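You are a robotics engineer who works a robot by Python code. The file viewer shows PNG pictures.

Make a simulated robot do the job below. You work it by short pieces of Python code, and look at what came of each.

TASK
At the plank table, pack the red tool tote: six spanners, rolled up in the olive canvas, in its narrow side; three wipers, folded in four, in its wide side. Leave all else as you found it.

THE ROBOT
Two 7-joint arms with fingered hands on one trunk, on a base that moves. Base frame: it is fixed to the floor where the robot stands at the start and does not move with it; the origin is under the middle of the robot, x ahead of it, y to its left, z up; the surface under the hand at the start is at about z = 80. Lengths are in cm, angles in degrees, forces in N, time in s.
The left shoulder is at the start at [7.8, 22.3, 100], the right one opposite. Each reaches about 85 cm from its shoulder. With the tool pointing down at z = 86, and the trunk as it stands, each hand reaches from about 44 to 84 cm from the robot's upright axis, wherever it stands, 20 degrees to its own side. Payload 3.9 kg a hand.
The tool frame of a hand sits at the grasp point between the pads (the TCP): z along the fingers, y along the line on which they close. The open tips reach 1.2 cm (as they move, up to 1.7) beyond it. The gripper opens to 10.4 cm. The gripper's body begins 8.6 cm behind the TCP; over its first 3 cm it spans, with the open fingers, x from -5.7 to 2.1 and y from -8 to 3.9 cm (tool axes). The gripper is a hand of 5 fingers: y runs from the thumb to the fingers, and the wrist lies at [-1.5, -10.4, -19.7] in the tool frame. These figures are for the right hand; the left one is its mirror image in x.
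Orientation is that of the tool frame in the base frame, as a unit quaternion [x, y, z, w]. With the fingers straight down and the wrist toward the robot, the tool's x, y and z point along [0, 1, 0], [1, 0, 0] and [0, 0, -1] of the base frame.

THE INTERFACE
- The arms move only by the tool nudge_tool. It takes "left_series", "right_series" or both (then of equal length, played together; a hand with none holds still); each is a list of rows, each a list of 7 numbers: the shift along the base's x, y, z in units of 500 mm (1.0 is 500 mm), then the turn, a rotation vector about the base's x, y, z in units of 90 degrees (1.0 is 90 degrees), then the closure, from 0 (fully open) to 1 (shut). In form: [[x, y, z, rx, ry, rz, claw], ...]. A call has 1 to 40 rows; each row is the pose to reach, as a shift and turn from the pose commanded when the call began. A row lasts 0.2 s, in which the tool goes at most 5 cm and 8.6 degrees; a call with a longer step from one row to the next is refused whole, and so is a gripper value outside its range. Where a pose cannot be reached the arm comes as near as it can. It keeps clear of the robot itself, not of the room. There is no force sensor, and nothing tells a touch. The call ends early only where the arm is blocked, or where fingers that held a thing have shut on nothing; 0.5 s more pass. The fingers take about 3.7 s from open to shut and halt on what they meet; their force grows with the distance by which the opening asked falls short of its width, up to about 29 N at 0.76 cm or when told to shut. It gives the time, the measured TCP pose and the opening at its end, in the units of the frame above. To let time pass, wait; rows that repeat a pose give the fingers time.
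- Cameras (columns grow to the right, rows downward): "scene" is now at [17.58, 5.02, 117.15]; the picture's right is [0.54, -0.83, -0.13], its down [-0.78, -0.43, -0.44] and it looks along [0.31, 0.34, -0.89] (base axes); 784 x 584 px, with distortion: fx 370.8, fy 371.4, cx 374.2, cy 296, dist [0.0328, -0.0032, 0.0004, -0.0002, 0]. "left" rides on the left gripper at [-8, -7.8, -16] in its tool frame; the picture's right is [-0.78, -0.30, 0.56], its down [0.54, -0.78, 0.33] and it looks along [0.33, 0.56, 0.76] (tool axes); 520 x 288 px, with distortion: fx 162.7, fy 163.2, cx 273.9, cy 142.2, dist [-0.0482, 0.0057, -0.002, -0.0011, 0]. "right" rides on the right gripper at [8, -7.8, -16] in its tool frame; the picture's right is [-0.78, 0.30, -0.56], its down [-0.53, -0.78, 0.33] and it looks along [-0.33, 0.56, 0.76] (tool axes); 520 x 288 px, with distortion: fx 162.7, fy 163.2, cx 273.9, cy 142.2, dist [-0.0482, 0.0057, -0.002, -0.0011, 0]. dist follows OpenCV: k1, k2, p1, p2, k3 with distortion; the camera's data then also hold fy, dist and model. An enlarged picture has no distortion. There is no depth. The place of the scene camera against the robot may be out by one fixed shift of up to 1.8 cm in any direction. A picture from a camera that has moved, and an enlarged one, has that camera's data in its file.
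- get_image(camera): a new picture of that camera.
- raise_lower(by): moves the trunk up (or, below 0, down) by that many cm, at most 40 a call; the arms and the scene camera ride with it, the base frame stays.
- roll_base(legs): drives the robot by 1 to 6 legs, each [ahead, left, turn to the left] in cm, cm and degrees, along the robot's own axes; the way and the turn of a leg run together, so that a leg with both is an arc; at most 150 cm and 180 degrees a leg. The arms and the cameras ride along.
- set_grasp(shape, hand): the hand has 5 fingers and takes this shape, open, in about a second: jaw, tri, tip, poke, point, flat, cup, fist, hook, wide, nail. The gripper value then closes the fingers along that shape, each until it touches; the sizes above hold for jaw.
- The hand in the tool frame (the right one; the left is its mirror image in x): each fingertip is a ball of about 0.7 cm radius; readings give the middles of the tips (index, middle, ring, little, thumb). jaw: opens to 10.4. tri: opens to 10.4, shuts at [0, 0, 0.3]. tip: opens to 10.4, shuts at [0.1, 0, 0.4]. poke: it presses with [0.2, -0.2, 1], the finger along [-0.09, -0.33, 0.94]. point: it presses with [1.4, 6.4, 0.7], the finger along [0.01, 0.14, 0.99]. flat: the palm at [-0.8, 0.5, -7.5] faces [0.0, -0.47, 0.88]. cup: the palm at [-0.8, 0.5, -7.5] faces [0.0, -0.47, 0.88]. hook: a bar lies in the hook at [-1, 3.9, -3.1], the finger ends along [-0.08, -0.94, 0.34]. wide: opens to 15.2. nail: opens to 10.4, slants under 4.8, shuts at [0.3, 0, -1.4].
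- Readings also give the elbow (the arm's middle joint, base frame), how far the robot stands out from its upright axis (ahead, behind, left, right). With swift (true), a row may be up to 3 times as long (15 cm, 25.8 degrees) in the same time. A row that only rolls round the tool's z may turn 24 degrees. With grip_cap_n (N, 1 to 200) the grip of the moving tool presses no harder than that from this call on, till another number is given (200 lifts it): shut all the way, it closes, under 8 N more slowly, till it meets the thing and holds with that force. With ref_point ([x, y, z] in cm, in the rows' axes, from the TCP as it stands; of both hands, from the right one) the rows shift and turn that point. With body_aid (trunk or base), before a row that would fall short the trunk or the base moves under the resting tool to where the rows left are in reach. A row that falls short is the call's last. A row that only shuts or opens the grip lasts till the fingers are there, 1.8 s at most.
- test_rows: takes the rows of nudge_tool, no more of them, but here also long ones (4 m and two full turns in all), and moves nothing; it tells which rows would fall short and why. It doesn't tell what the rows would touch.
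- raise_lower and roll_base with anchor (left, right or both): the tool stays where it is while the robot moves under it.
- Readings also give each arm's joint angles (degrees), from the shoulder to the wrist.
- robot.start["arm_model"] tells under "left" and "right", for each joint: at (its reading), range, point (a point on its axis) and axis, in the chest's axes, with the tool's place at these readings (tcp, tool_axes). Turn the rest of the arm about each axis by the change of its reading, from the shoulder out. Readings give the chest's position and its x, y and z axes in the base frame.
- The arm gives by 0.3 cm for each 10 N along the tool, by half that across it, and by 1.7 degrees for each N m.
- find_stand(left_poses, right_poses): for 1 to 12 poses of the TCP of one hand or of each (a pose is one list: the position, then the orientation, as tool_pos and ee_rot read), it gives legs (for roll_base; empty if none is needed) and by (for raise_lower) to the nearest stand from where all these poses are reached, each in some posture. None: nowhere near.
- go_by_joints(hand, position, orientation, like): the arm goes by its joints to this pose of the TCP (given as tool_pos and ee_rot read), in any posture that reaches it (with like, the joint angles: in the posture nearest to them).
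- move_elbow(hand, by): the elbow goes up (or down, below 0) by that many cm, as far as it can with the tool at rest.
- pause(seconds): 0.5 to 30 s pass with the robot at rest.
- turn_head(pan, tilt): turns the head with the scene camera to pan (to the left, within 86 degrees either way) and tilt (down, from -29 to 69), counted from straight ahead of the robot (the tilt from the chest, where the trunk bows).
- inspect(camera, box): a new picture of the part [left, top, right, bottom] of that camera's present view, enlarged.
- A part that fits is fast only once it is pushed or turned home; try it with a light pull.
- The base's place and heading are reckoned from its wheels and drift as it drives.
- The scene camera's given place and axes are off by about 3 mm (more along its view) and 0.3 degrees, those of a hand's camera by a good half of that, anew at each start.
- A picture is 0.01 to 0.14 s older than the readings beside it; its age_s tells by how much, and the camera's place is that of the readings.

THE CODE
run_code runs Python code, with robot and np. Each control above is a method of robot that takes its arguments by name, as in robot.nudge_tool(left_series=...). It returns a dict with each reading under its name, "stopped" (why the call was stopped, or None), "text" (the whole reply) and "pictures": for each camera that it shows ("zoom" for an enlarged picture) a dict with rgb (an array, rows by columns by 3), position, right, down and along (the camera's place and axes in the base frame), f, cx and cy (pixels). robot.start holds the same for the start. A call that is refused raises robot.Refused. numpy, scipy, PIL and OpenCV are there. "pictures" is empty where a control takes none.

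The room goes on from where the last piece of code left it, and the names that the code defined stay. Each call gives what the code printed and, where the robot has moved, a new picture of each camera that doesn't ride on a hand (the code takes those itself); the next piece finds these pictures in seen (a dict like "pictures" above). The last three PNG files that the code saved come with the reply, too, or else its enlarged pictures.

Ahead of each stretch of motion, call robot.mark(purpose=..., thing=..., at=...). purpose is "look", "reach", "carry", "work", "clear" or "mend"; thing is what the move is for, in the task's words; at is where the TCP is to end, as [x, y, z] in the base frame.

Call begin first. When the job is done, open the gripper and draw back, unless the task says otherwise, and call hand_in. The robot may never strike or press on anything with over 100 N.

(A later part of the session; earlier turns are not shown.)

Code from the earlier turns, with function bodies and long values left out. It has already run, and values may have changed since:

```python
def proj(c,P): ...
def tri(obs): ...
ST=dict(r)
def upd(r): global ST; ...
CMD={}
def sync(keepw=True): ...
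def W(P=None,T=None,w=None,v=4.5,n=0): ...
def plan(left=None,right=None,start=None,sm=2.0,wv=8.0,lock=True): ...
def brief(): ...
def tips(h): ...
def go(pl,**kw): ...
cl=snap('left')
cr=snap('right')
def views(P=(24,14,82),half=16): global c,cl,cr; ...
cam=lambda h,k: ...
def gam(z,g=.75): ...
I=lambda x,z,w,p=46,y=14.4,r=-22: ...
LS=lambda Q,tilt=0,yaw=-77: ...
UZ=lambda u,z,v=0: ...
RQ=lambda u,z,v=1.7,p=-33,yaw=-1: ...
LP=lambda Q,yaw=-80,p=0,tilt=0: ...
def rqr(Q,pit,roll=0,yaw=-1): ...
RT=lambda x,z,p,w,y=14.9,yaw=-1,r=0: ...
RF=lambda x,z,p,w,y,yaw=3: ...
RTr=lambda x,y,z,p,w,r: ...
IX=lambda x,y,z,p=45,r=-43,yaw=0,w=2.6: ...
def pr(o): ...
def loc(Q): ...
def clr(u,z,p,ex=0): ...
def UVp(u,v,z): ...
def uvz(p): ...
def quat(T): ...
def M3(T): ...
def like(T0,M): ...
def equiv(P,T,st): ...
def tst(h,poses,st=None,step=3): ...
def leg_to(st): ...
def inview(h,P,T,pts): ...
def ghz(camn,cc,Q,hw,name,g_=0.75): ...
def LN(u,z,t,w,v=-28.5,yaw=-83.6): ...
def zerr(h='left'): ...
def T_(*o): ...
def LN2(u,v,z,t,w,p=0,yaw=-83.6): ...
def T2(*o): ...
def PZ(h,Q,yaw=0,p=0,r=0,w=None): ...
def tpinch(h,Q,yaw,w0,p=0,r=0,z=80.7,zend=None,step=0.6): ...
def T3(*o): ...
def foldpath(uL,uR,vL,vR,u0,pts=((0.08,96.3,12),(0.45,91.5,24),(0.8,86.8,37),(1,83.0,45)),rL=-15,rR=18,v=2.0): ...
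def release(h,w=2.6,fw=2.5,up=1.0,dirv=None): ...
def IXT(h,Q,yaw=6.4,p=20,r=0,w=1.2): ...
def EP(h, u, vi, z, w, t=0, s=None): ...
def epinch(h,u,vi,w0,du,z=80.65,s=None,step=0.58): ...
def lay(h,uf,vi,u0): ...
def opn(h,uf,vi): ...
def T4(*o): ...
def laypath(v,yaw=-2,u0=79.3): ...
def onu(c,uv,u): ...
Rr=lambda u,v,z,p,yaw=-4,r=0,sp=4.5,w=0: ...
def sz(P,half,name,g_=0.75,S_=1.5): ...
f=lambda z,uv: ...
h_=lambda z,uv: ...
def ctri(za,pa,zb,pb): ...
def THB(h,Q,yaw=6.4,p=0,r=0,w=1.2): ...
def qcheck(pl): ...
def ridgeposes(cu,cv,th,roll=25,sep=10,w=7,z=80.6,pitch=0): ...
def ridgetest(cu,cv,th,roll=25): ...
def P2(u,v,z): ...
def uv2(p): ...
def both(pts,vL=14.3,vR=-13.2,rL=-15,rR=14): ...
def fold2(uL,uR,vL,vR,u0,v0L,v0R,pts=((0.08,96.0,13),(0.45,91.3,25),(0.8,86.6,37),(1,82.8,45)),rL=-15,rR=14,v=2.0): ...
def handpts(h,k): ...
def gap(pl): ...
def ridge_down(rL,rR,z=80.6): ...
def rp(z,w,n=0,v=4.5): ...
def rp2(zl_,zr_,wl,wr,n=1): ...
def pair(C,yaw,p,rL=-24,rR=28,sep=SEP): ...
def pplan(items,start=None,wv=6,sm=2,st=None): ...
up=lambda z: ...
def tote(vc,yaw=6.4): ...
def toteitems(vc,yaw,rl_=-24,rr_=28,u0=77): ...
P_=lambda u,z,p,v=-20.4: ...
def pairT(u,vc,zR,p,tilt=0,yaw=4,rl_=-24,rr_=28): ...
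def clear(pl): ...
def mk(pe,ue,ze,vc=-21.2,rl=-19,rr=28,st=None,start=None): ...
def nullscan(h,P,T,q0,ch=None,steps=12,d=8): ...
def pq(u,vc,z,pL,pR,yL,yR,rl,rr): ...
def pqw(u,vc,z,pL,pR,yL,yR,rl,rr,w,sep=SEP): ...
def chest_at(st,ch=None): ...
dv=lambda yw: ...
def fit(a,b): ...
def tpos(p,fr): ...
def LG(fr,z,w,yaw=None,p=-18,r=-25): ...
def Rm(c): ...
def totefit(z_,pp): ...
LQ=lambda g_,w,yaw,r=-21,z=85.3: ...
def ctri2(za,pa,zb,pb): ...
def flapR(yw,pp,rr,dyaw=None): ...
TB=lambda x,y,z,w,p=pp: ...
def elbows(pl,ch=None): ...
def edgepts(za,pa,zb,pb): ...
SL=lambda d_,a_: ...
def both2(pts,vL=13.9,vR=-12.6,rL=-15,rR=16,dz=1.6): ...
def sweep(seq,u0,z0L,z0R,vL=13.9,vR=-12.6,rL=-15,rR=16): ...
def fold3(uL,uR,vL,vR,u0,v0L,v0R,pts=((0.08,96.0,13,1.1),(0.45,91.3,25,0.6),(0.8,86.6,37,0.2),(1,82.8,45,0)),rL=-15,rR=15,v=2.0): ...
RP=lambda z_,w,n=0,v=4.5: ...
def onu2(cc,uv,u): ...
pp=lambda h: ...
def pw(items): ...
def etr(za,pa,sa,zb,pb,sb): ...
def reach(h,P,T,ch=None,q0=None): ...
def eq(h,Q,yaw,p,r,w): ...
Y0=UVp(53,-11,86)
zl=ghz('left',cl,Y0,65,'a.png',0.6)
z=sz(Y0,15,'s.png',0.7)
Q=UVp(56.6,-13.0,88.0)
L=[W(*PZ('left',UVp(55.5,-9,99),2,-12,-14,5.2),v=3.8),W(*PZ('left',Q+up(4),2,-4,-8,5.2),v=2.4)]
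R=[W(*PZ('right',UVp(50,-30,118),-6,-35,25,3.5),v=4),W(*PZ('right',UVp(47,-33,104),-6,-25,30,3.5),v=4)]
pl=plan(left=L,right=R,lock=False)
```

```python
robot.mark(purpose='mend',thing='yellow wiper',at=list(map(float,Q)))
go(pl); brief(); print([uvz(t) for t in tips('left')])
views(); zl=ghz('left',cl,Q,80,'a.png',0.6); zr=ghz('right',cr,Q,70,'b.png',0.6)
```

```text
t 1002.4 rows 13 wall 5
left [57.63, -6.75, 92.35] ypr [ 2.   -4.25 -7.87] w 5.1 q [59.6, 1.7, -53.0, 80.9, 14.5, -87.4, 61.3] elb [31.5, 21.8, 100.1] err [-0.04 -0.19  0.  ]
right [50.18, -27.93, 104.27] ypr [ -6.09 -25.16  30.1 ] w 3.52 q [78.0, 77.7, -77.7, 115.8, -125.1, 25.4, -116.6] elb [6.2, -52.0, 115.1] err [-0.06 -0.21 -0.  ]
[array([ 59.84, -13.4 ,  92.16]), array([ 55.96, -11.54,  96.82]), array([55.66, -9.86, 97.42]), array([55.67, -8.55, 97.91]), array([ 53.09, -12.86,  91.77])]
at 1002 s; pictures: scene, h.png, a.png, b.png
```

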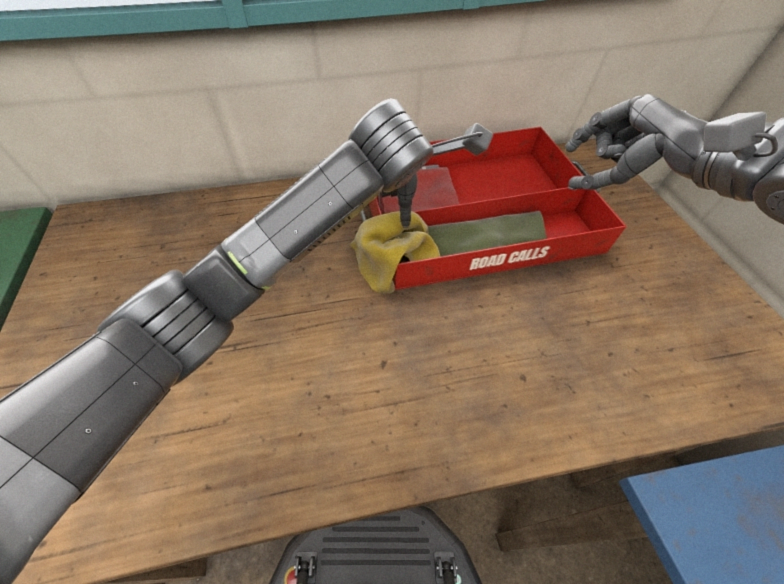

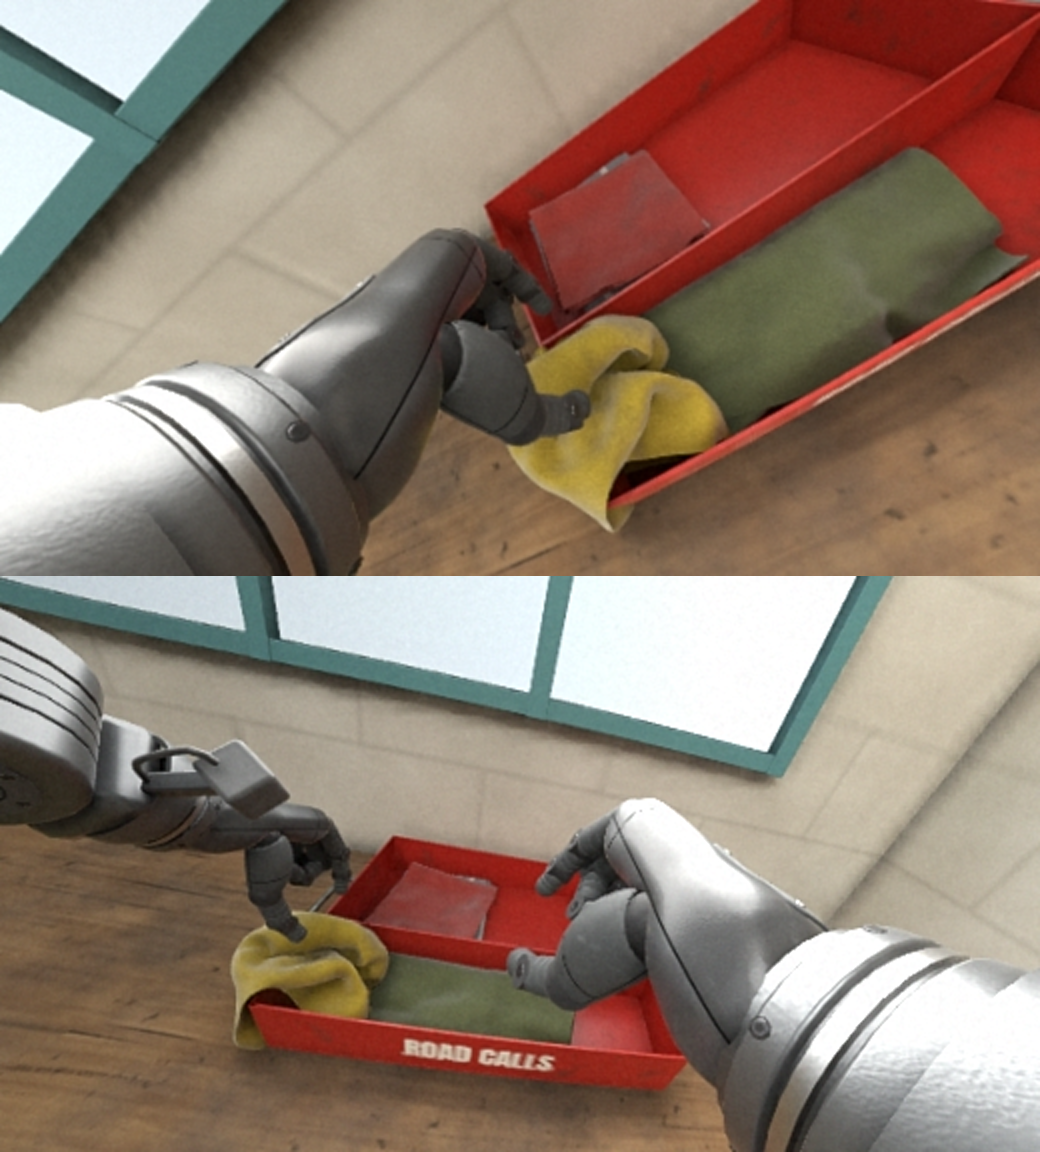

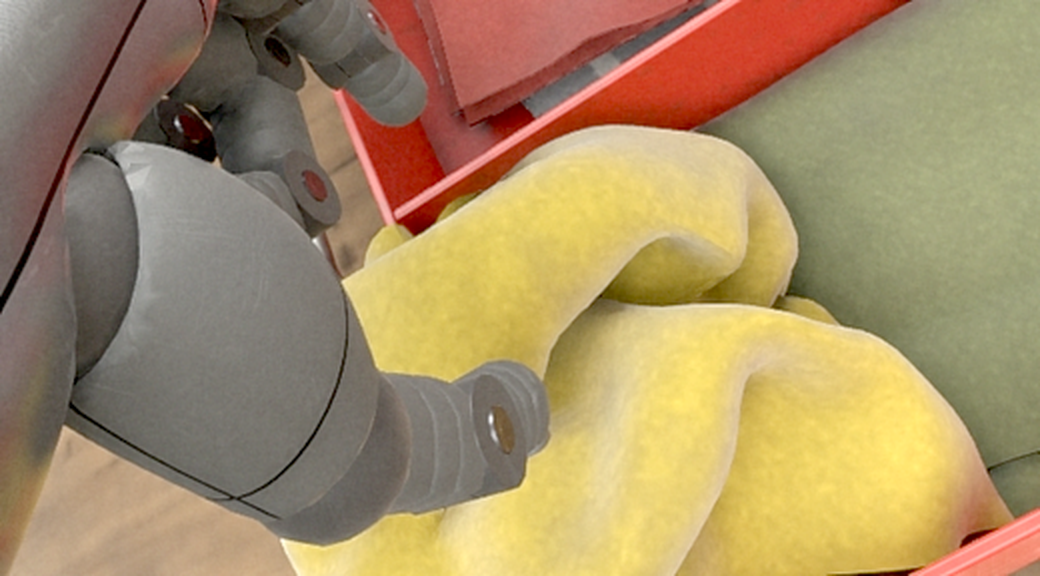

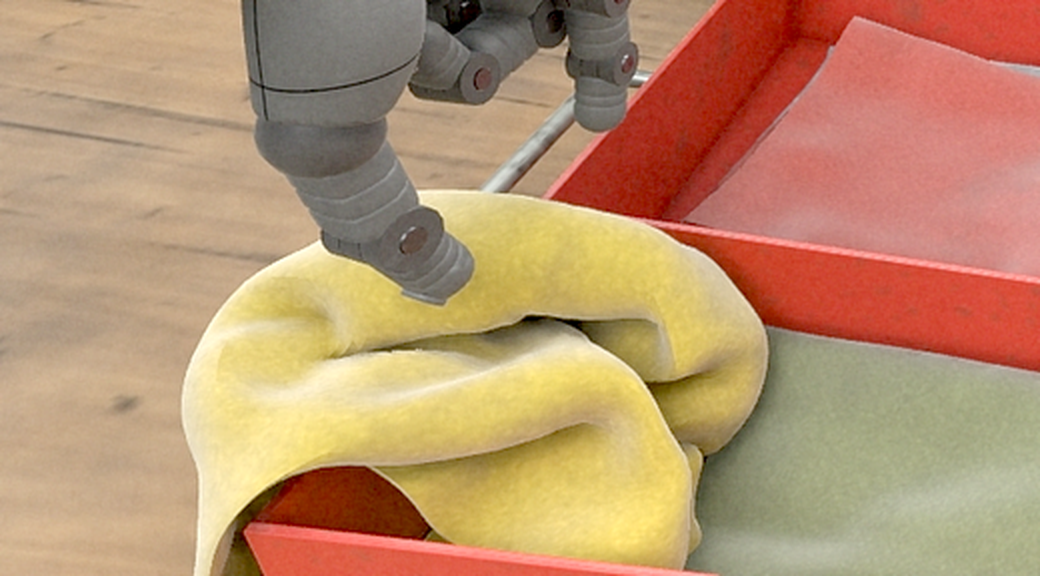

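```python
Q=UVp(56.8,-12.9,87.9)
pl=plan(left=[W(*PZ('left',Q+up(0.1),2,-4,-8,4.7),v=1.5),W(*PZ('left',Q-up(0.2),2,-4,-8,0))])
print(qcheck(pl),clear(pl))
go(pl,grip_cap_n=15); brief(); print([uvz(t) for t in tips('left')])
views(); zl=ghz('left',cl,Q,80,'a.png',0.6); zr=ghz('right',cr,Q,70,'b.png',0.6)
```

```text
OK {'lleft': 1.4, 'ldiv': 1.0, 'lnear': 4.3}
t 1006.4 rows 14 wall 32
left [57.84, -6.6, 88.1] ypr [ 2.   -4.25 -7.87] w 0.85 q [56.0, 2.2, -54.3, 78.5, 12.1, -82.2, 62.0] elb [30.4, 22.1, 98.3] err [-0.02 -0.16  0.05]
right [50.21, -27.95, 104.25] ypr [ -6.13 -25.05  30.  ] w 3.52 q [78.0, 77.6, -77.7, 115.7, -125.0, 25.4, -116.7] elb [6.2, -52.0, 115.0] err [-0.03 -0.23 -0.02]
[array([ 57.31, -13.3 ,  87.89]), array([ 56.25, -11.38,  93.82]), array([56.19, -9.58, 94.25]), array([56.  , -8.28, 94.61]), array([ 55.82, -13.06,  87.85])]
at 1006 s; pictures: scene, h.png, a.png, b.png
```

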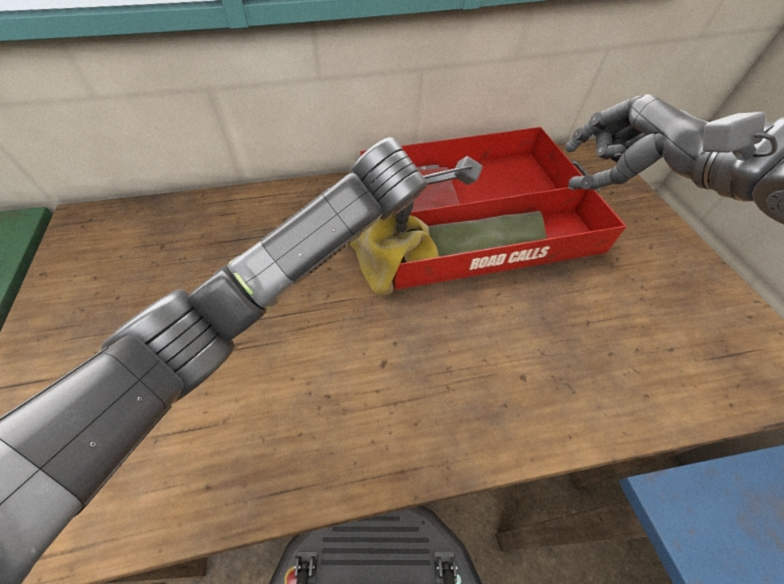

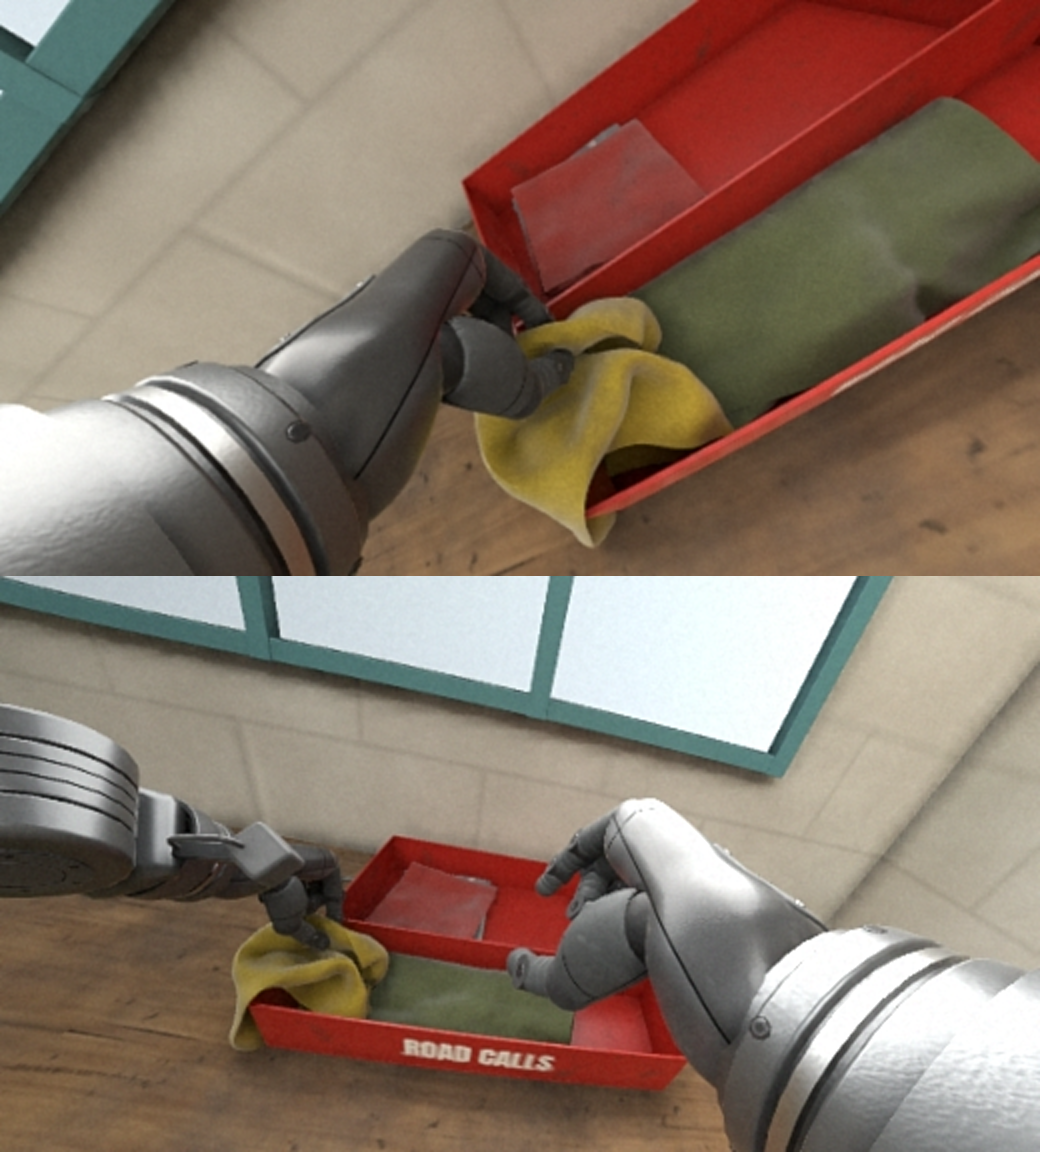

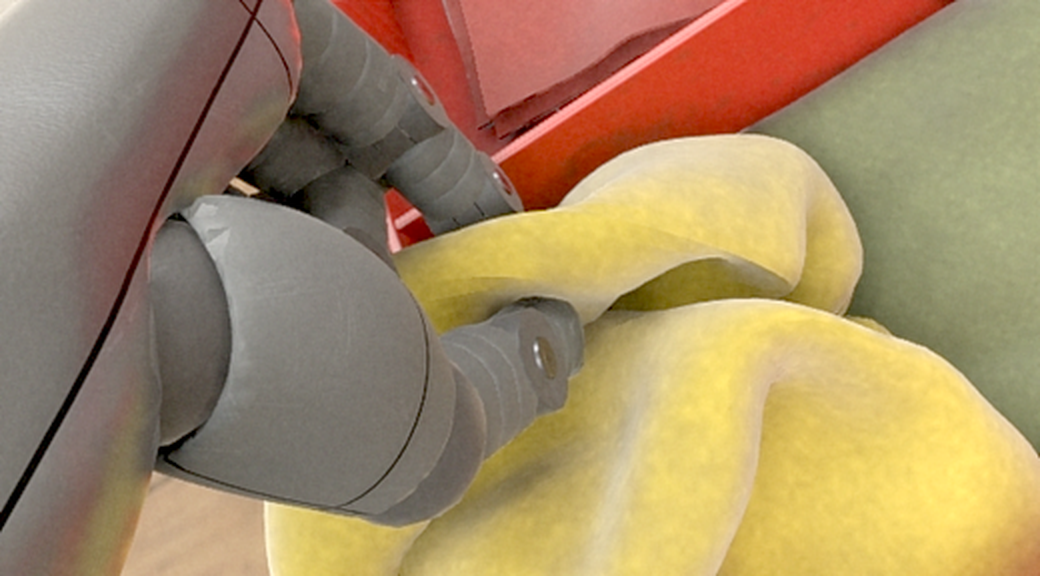

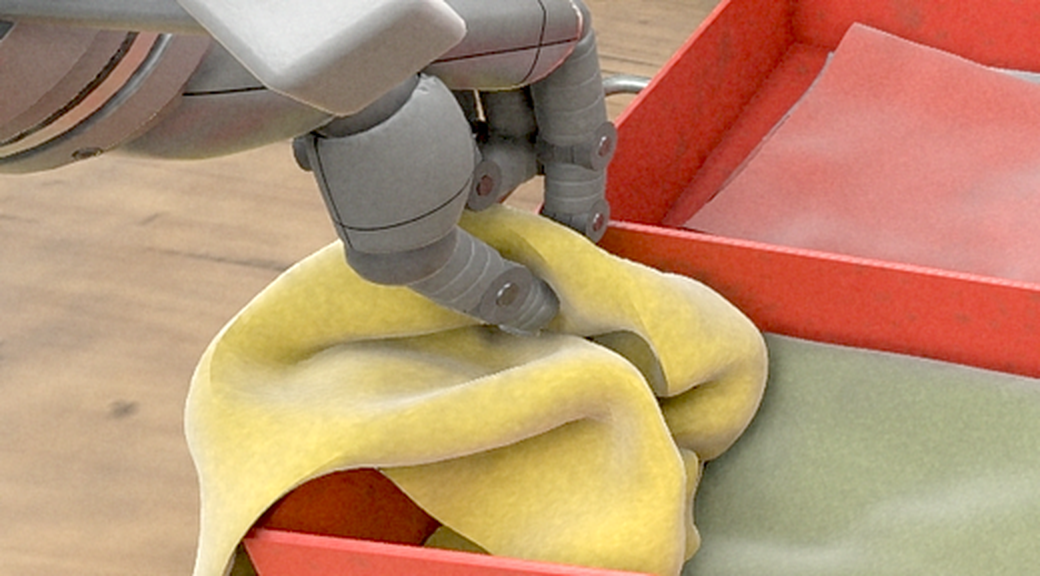

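```python
L=[W(*PZ('left',UVp(56.3,-12.5,93),2,-8,-8,0),v=1.8),W(*PZ('left',UVp(55,-11,106),4,-20,-10,0),v=2.8),W(*PZ('left',UVp(54,-8,115),6,-28,-10,0),v=2.8),W(*PZ('left',UVp(53,-1,116),8,-30,-10,0),v=2.2)]
pl=plan(left=L)
print(len(pl['left']),qcheck(pl),elbows(pl),clear(pl))
robot.mark(purpose='mend',thing='yellow wiper',at=list(map(float,UVp(53,-1,116))))
go(pl); brief()
Q=UVp(53,-1,102)
views(); zr=ghz('right',cr,Q,130,'b.png',0.6); z=sz(Q,22,'s.png',0.7)
```

```text
17 OK {'left': ([30.0, 22.0, 98.0], [71, 15, -44, 117, 10, -110, 59], np.float64(0.0))} {'lleft': 1.7, 'ldiv': 2.4}
t 1010.2 rows 17 wall 43
left [52.57, 4.76, 116.35] ypr [  7.9  -29.84 -10.01] w 0.84 q [81.8, 22.4, -56.1, 117.2, 21.2, -106.9, 72.3] elb [34.8, 33.1, 112.2] err [-0.03 -0.19  0.05]
right [50.21, -27.94, 104.25] ypr [ -6.13 -25.05  30.  ] w 3.52 q [78.1, 77.7, -77.7, 115.6, -124.7, 25.3, -117.0] elb [6.2, -52.0, 115.0] err [-0.03 -0.22 -0.02]
at 1011 s; pictures: scene, h.png, b.png, s.png
```

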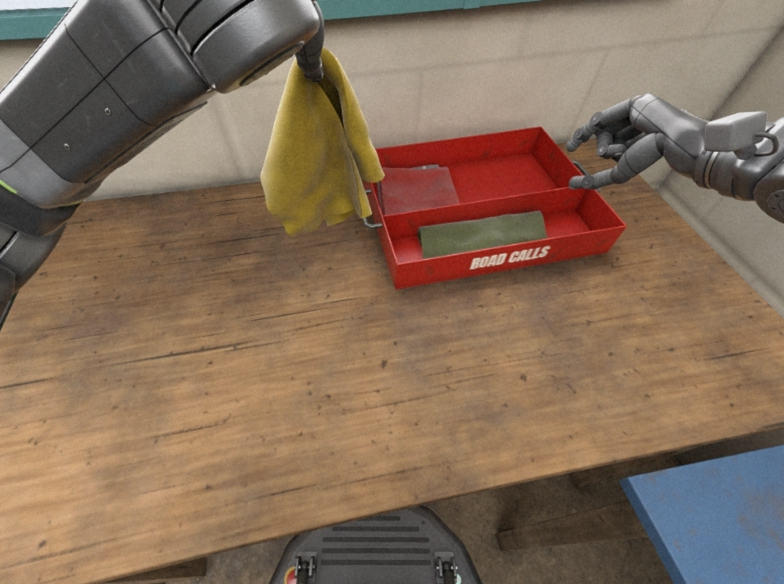

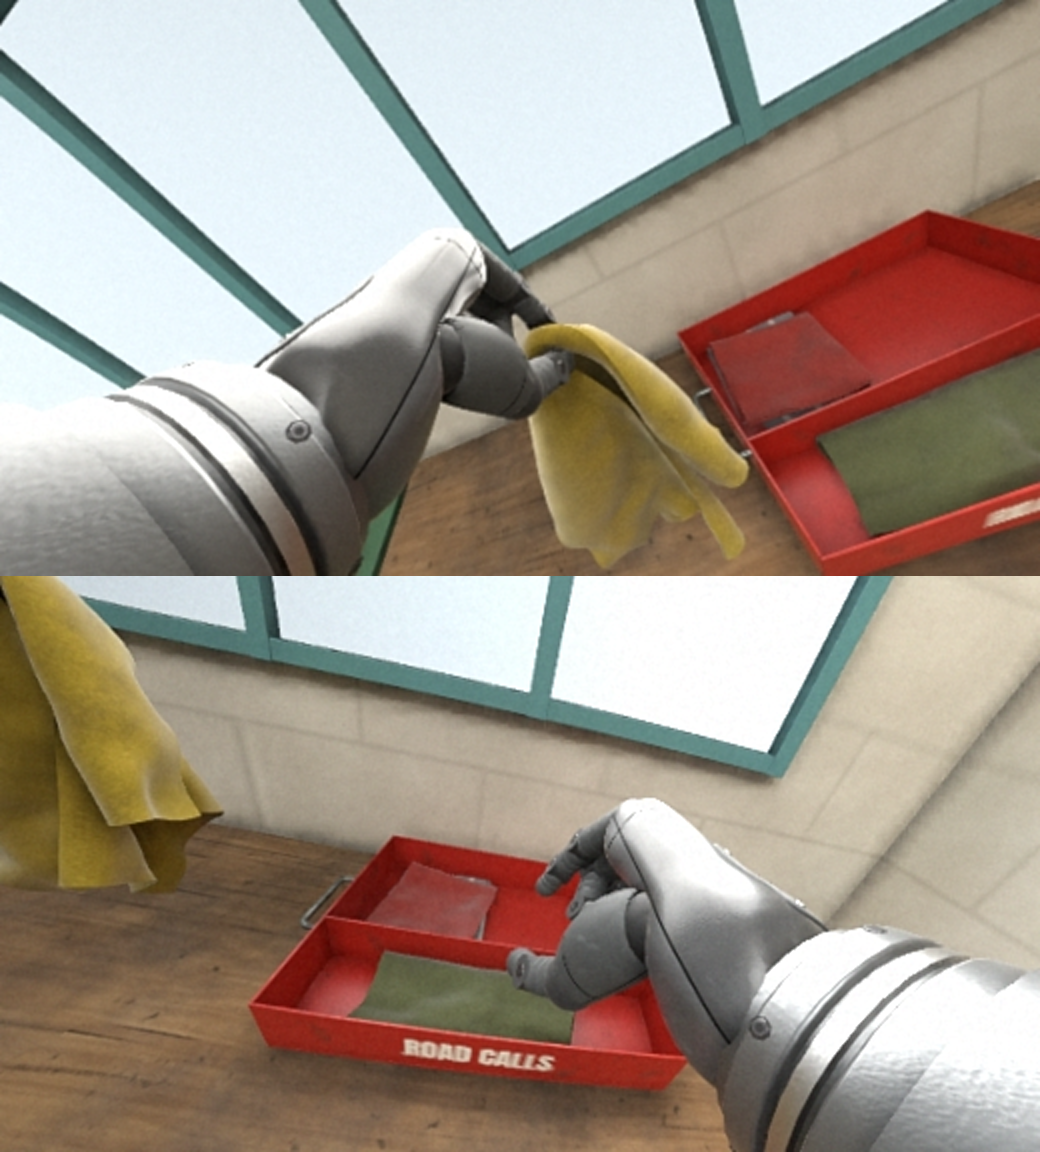

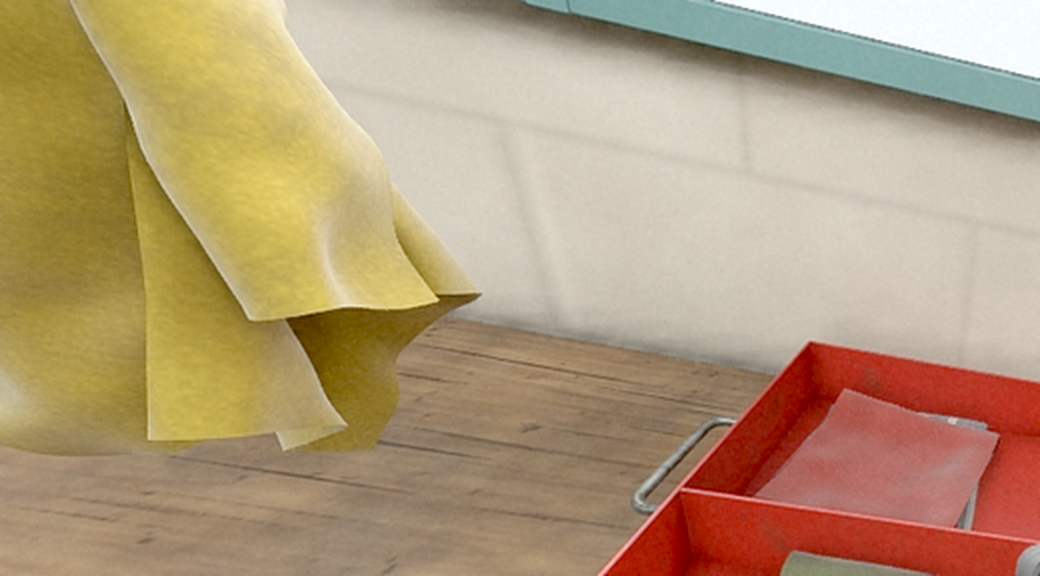

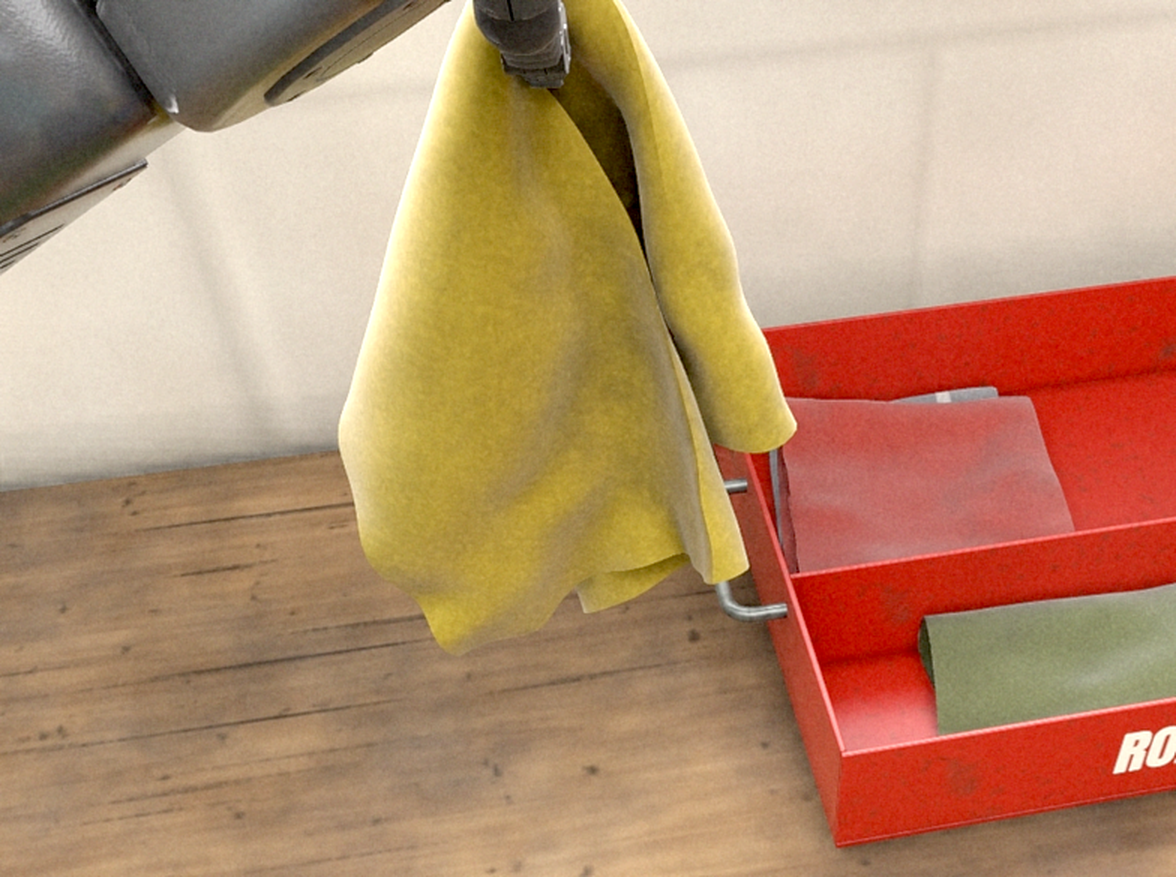

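```python
robot.mark(purpose='mend',thing='yellow wiper',at=list(map(float,P2(7,4,116))))
r=upd(robot.roll_base(legs=[leg_to((-1.7,5.2,16.2))])); print(r['stopped'],ST['robot x, y, heading'])
sync(); CMD['left'][2]=0; CMD['right'][2]=3.5
brief(); print(uv2(pp('left')),uv2(pp('right')))
Q=pp('left')-up(17)
views(); zr=ghz('right',cr,Q,100,'b.png',0.6); zl=ghz('left',cl,Q,80,'a.png',0.6); z=sz(Q,14,'s.png',0.7)
```

```text
None [-1.58, 5.28, 17.1]
left [47.03, 26.23, 116.33] ypr [ 29.09 -29.89  -9.74] w 0.84 q [81.8, 22.3, -56.2, 117.1, 21.2, -106.9, 72.3] elb [20.2, 46.3, 112.2] err [0. 0. 0.]
right [56.72, -5.06, 104.21] ypr [ 15.15 -25.11  30.14] w 3.52 q [78.1, 77.7, -77.7, 115.6, -124.7, 25.3, -117.1] elb [24.4, -43.4, 115.0] err [0. 0. 0.]
[  5.93   2.85 116.03] [  6.34 -29.71 103.94]
at 1014 s; pictures: scene, b.png, a.png, s.png
```

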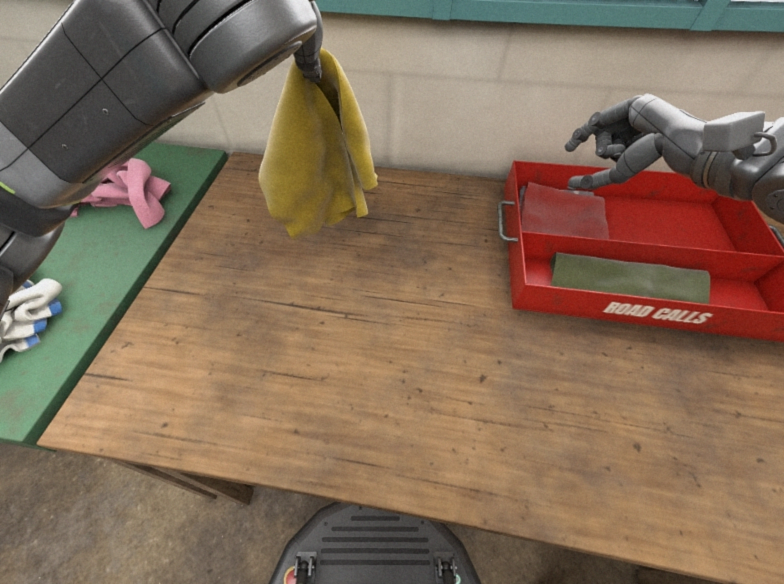

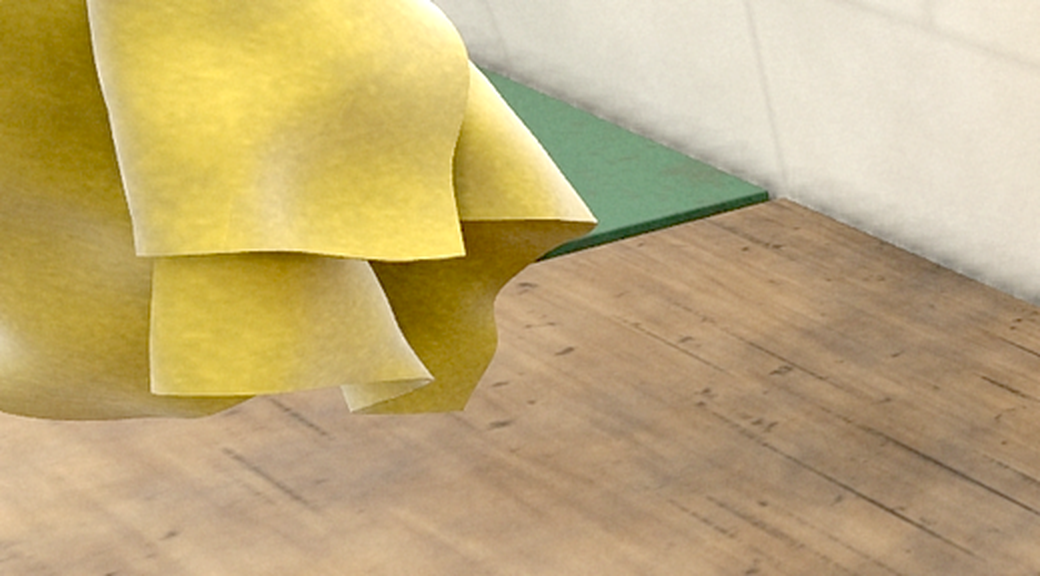

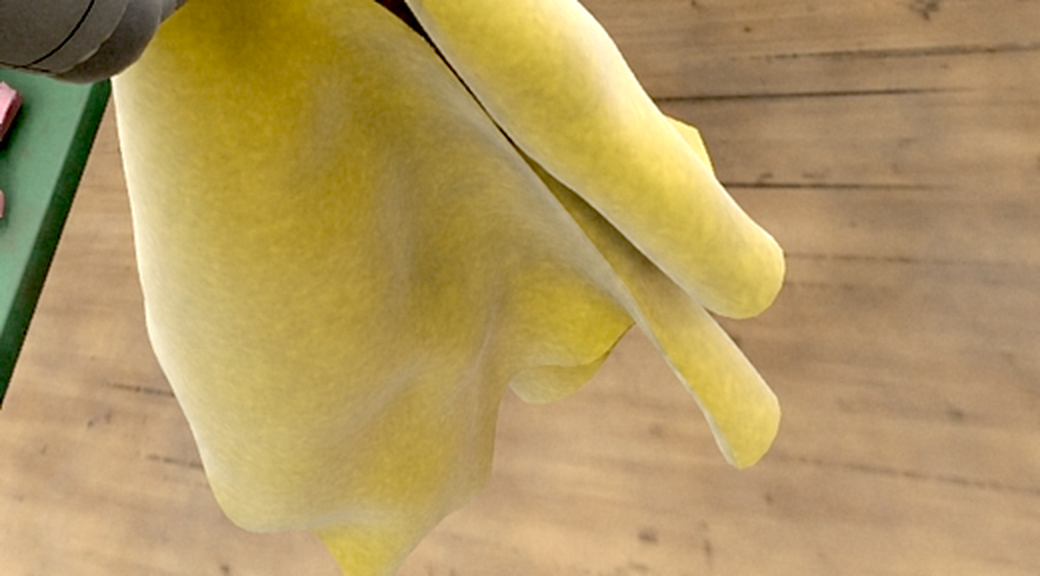

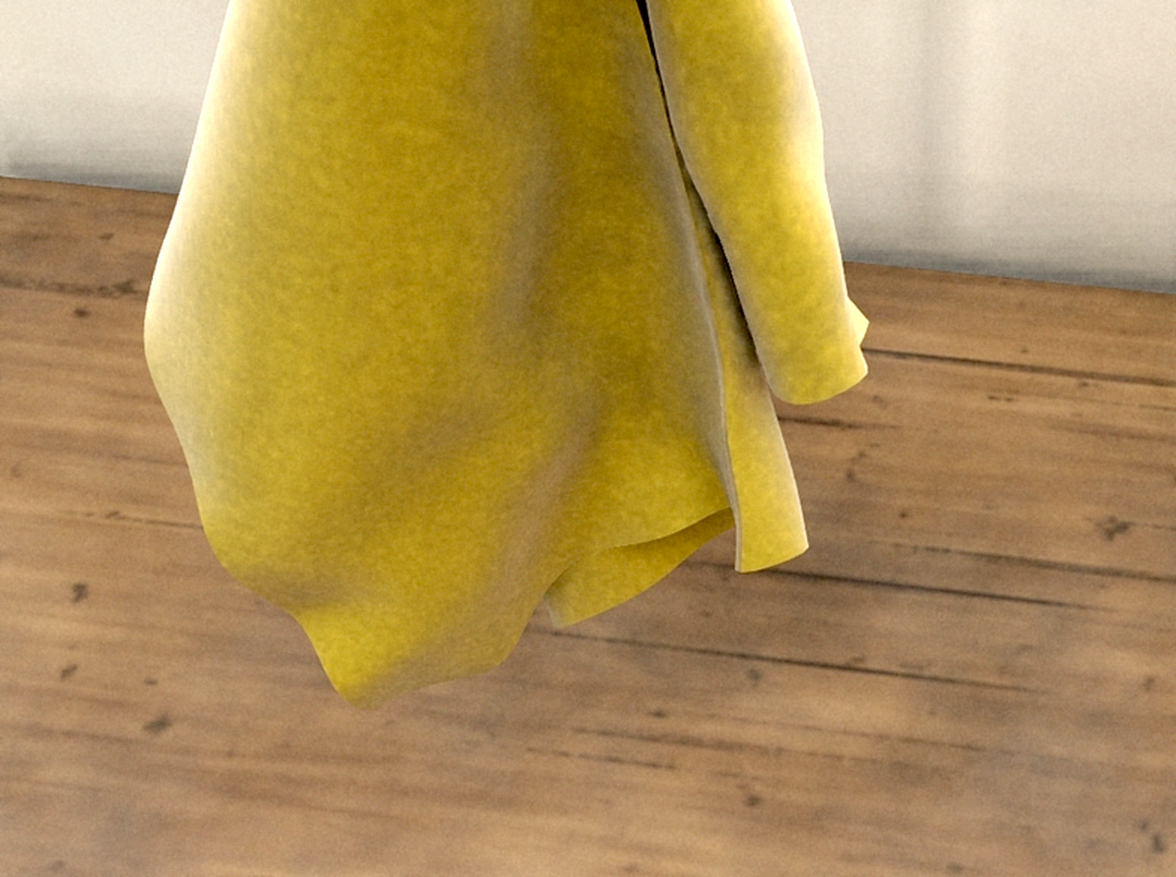

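```python
H=pp('left')
for nm,o in dict(lobe2near=[h_(zr,(152,393)),f(z,(738,572)),h_(zl,(738,468))],lobe2far=[h_(zr,(434,380)),f(z,(808,547))],lobe1near=[h_(zr,(137,255)),f(z,(785,402))],lobe1far=[h_(zr,(465,256)),f(z,(868,372))],lobe0=[h_(zr,(597,222)),f(z,(870,322)),h_(zl,(697,128))],back=[h_(zr,(352,412)),f(z,(555,627))],back2=[h_(zr,(463,410)),f(z,(555,627))]).items():
    P,e=tri(o); print(nm,uv2(P),np.round(e,2),'dist',round(np.linalg.norm(P-H),1))
zr=ghz('right',cr,Q-up(3),150,'b.png',0.55); zl=ghz('left',cl,Q-up(6),100,'a.png',0.6); print(proj(cr,Q))
views()
```

```text
lobe2near [  0.32  -1.21 100.33] [0.42 0.44 0.77] dist 17.2
lobe2far [ 3.68 -2.18 98.21] [0.36 0.36] dist 18.7
lobe1near [  0.77  -1.96 104.15] [0.06 0.06] dist 13.8
lobe1far [  4.83  -3.59 102.34] [0.41 0.41] dist 15.2
lobe0 [  7.8   -3.43 101.75] [0.92 0.7  0.41] dist 15.7
back [ 4.5   4.15 94.4 ] [0.03 0.03] dist 21.7
back2 [ 7.07  4.65 92.18] [0.22 0.22] dist 23.9
[ 67.15 133.52]
at 1017 s; pictures: b.png, a.png, h.png
```

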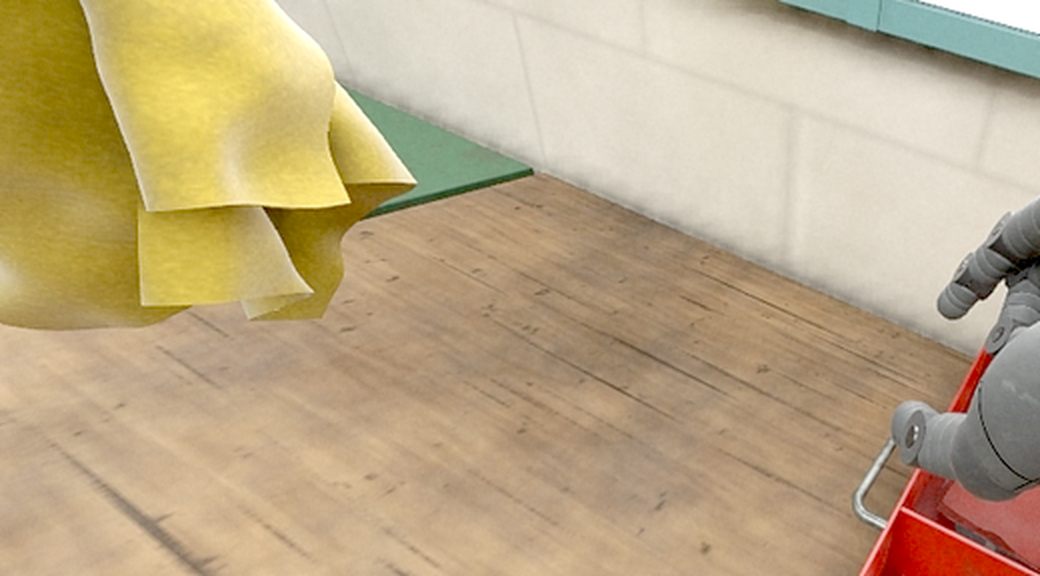

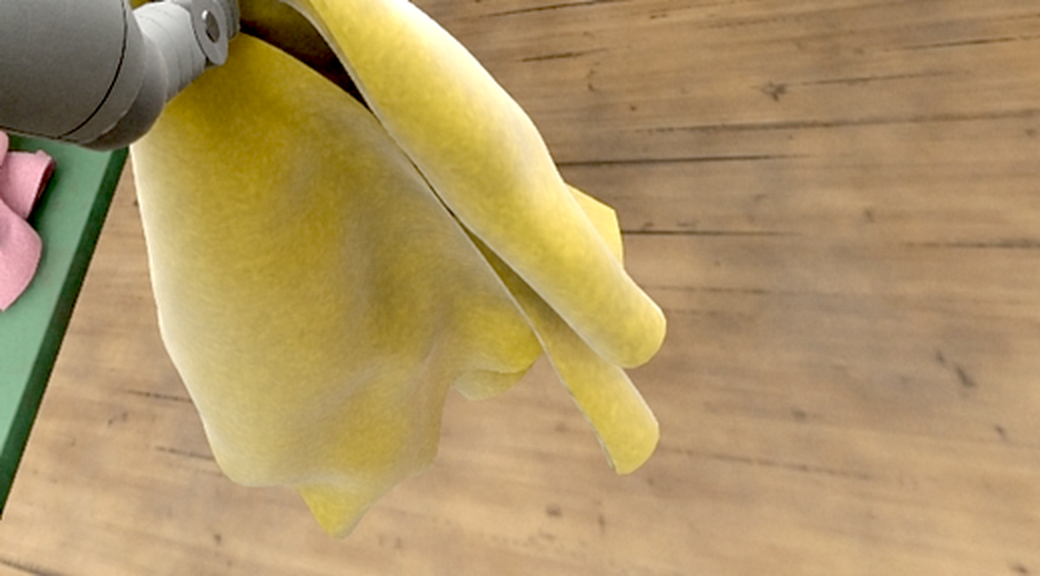

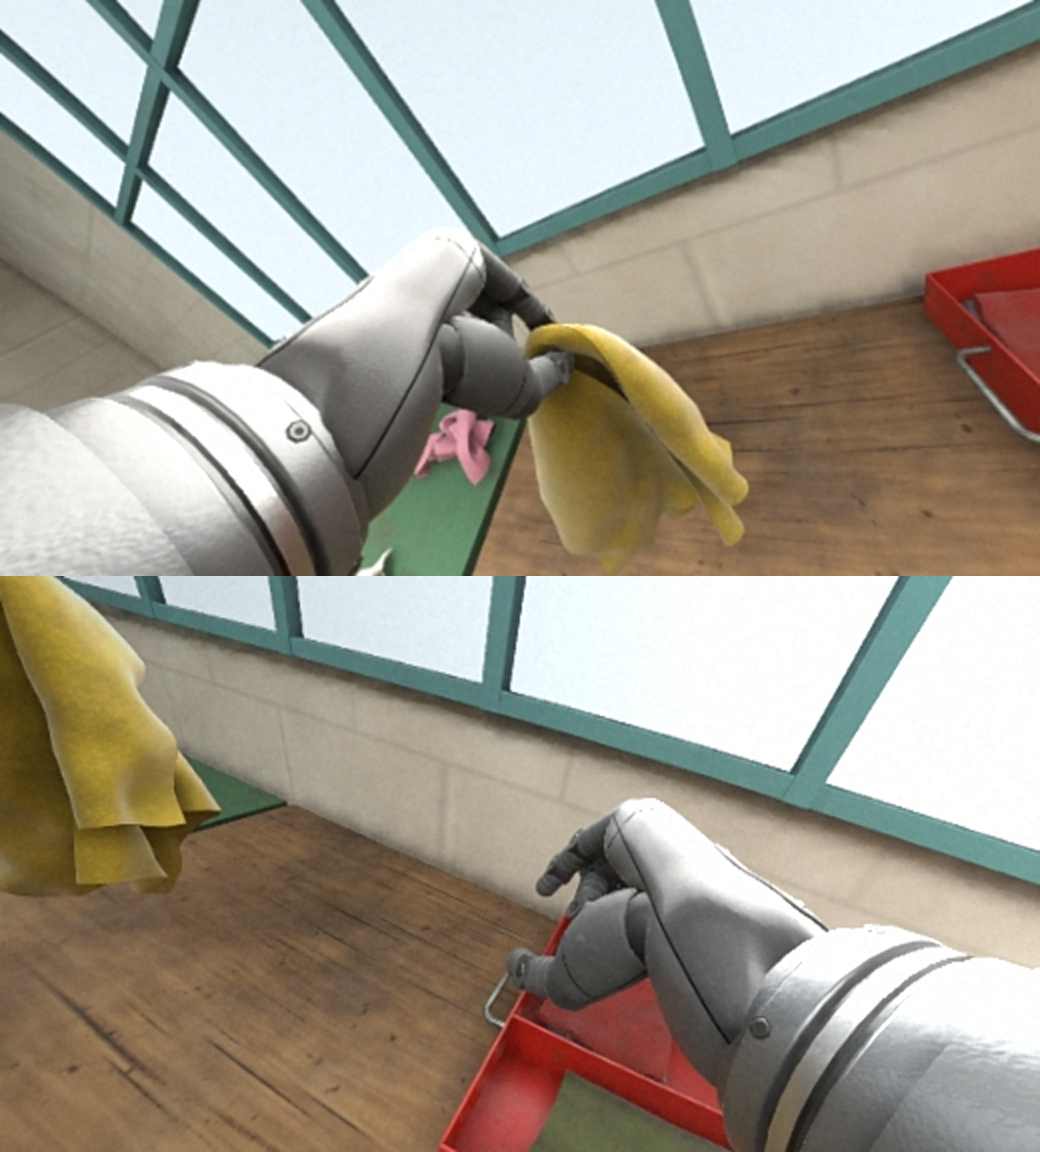

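```python
upd(robot.pause(seconds=4))
views(); zr=ghz('right',cr,Q-up(1),90,'b.png',0.5); zl=ghz('left',cl,Q-up(6),85,'a.png',0.6); z=sz(Q,13,'s.png',0.7)
```

```text
at 1021 s; pictures: scene, b.png, a.png, s.png
```

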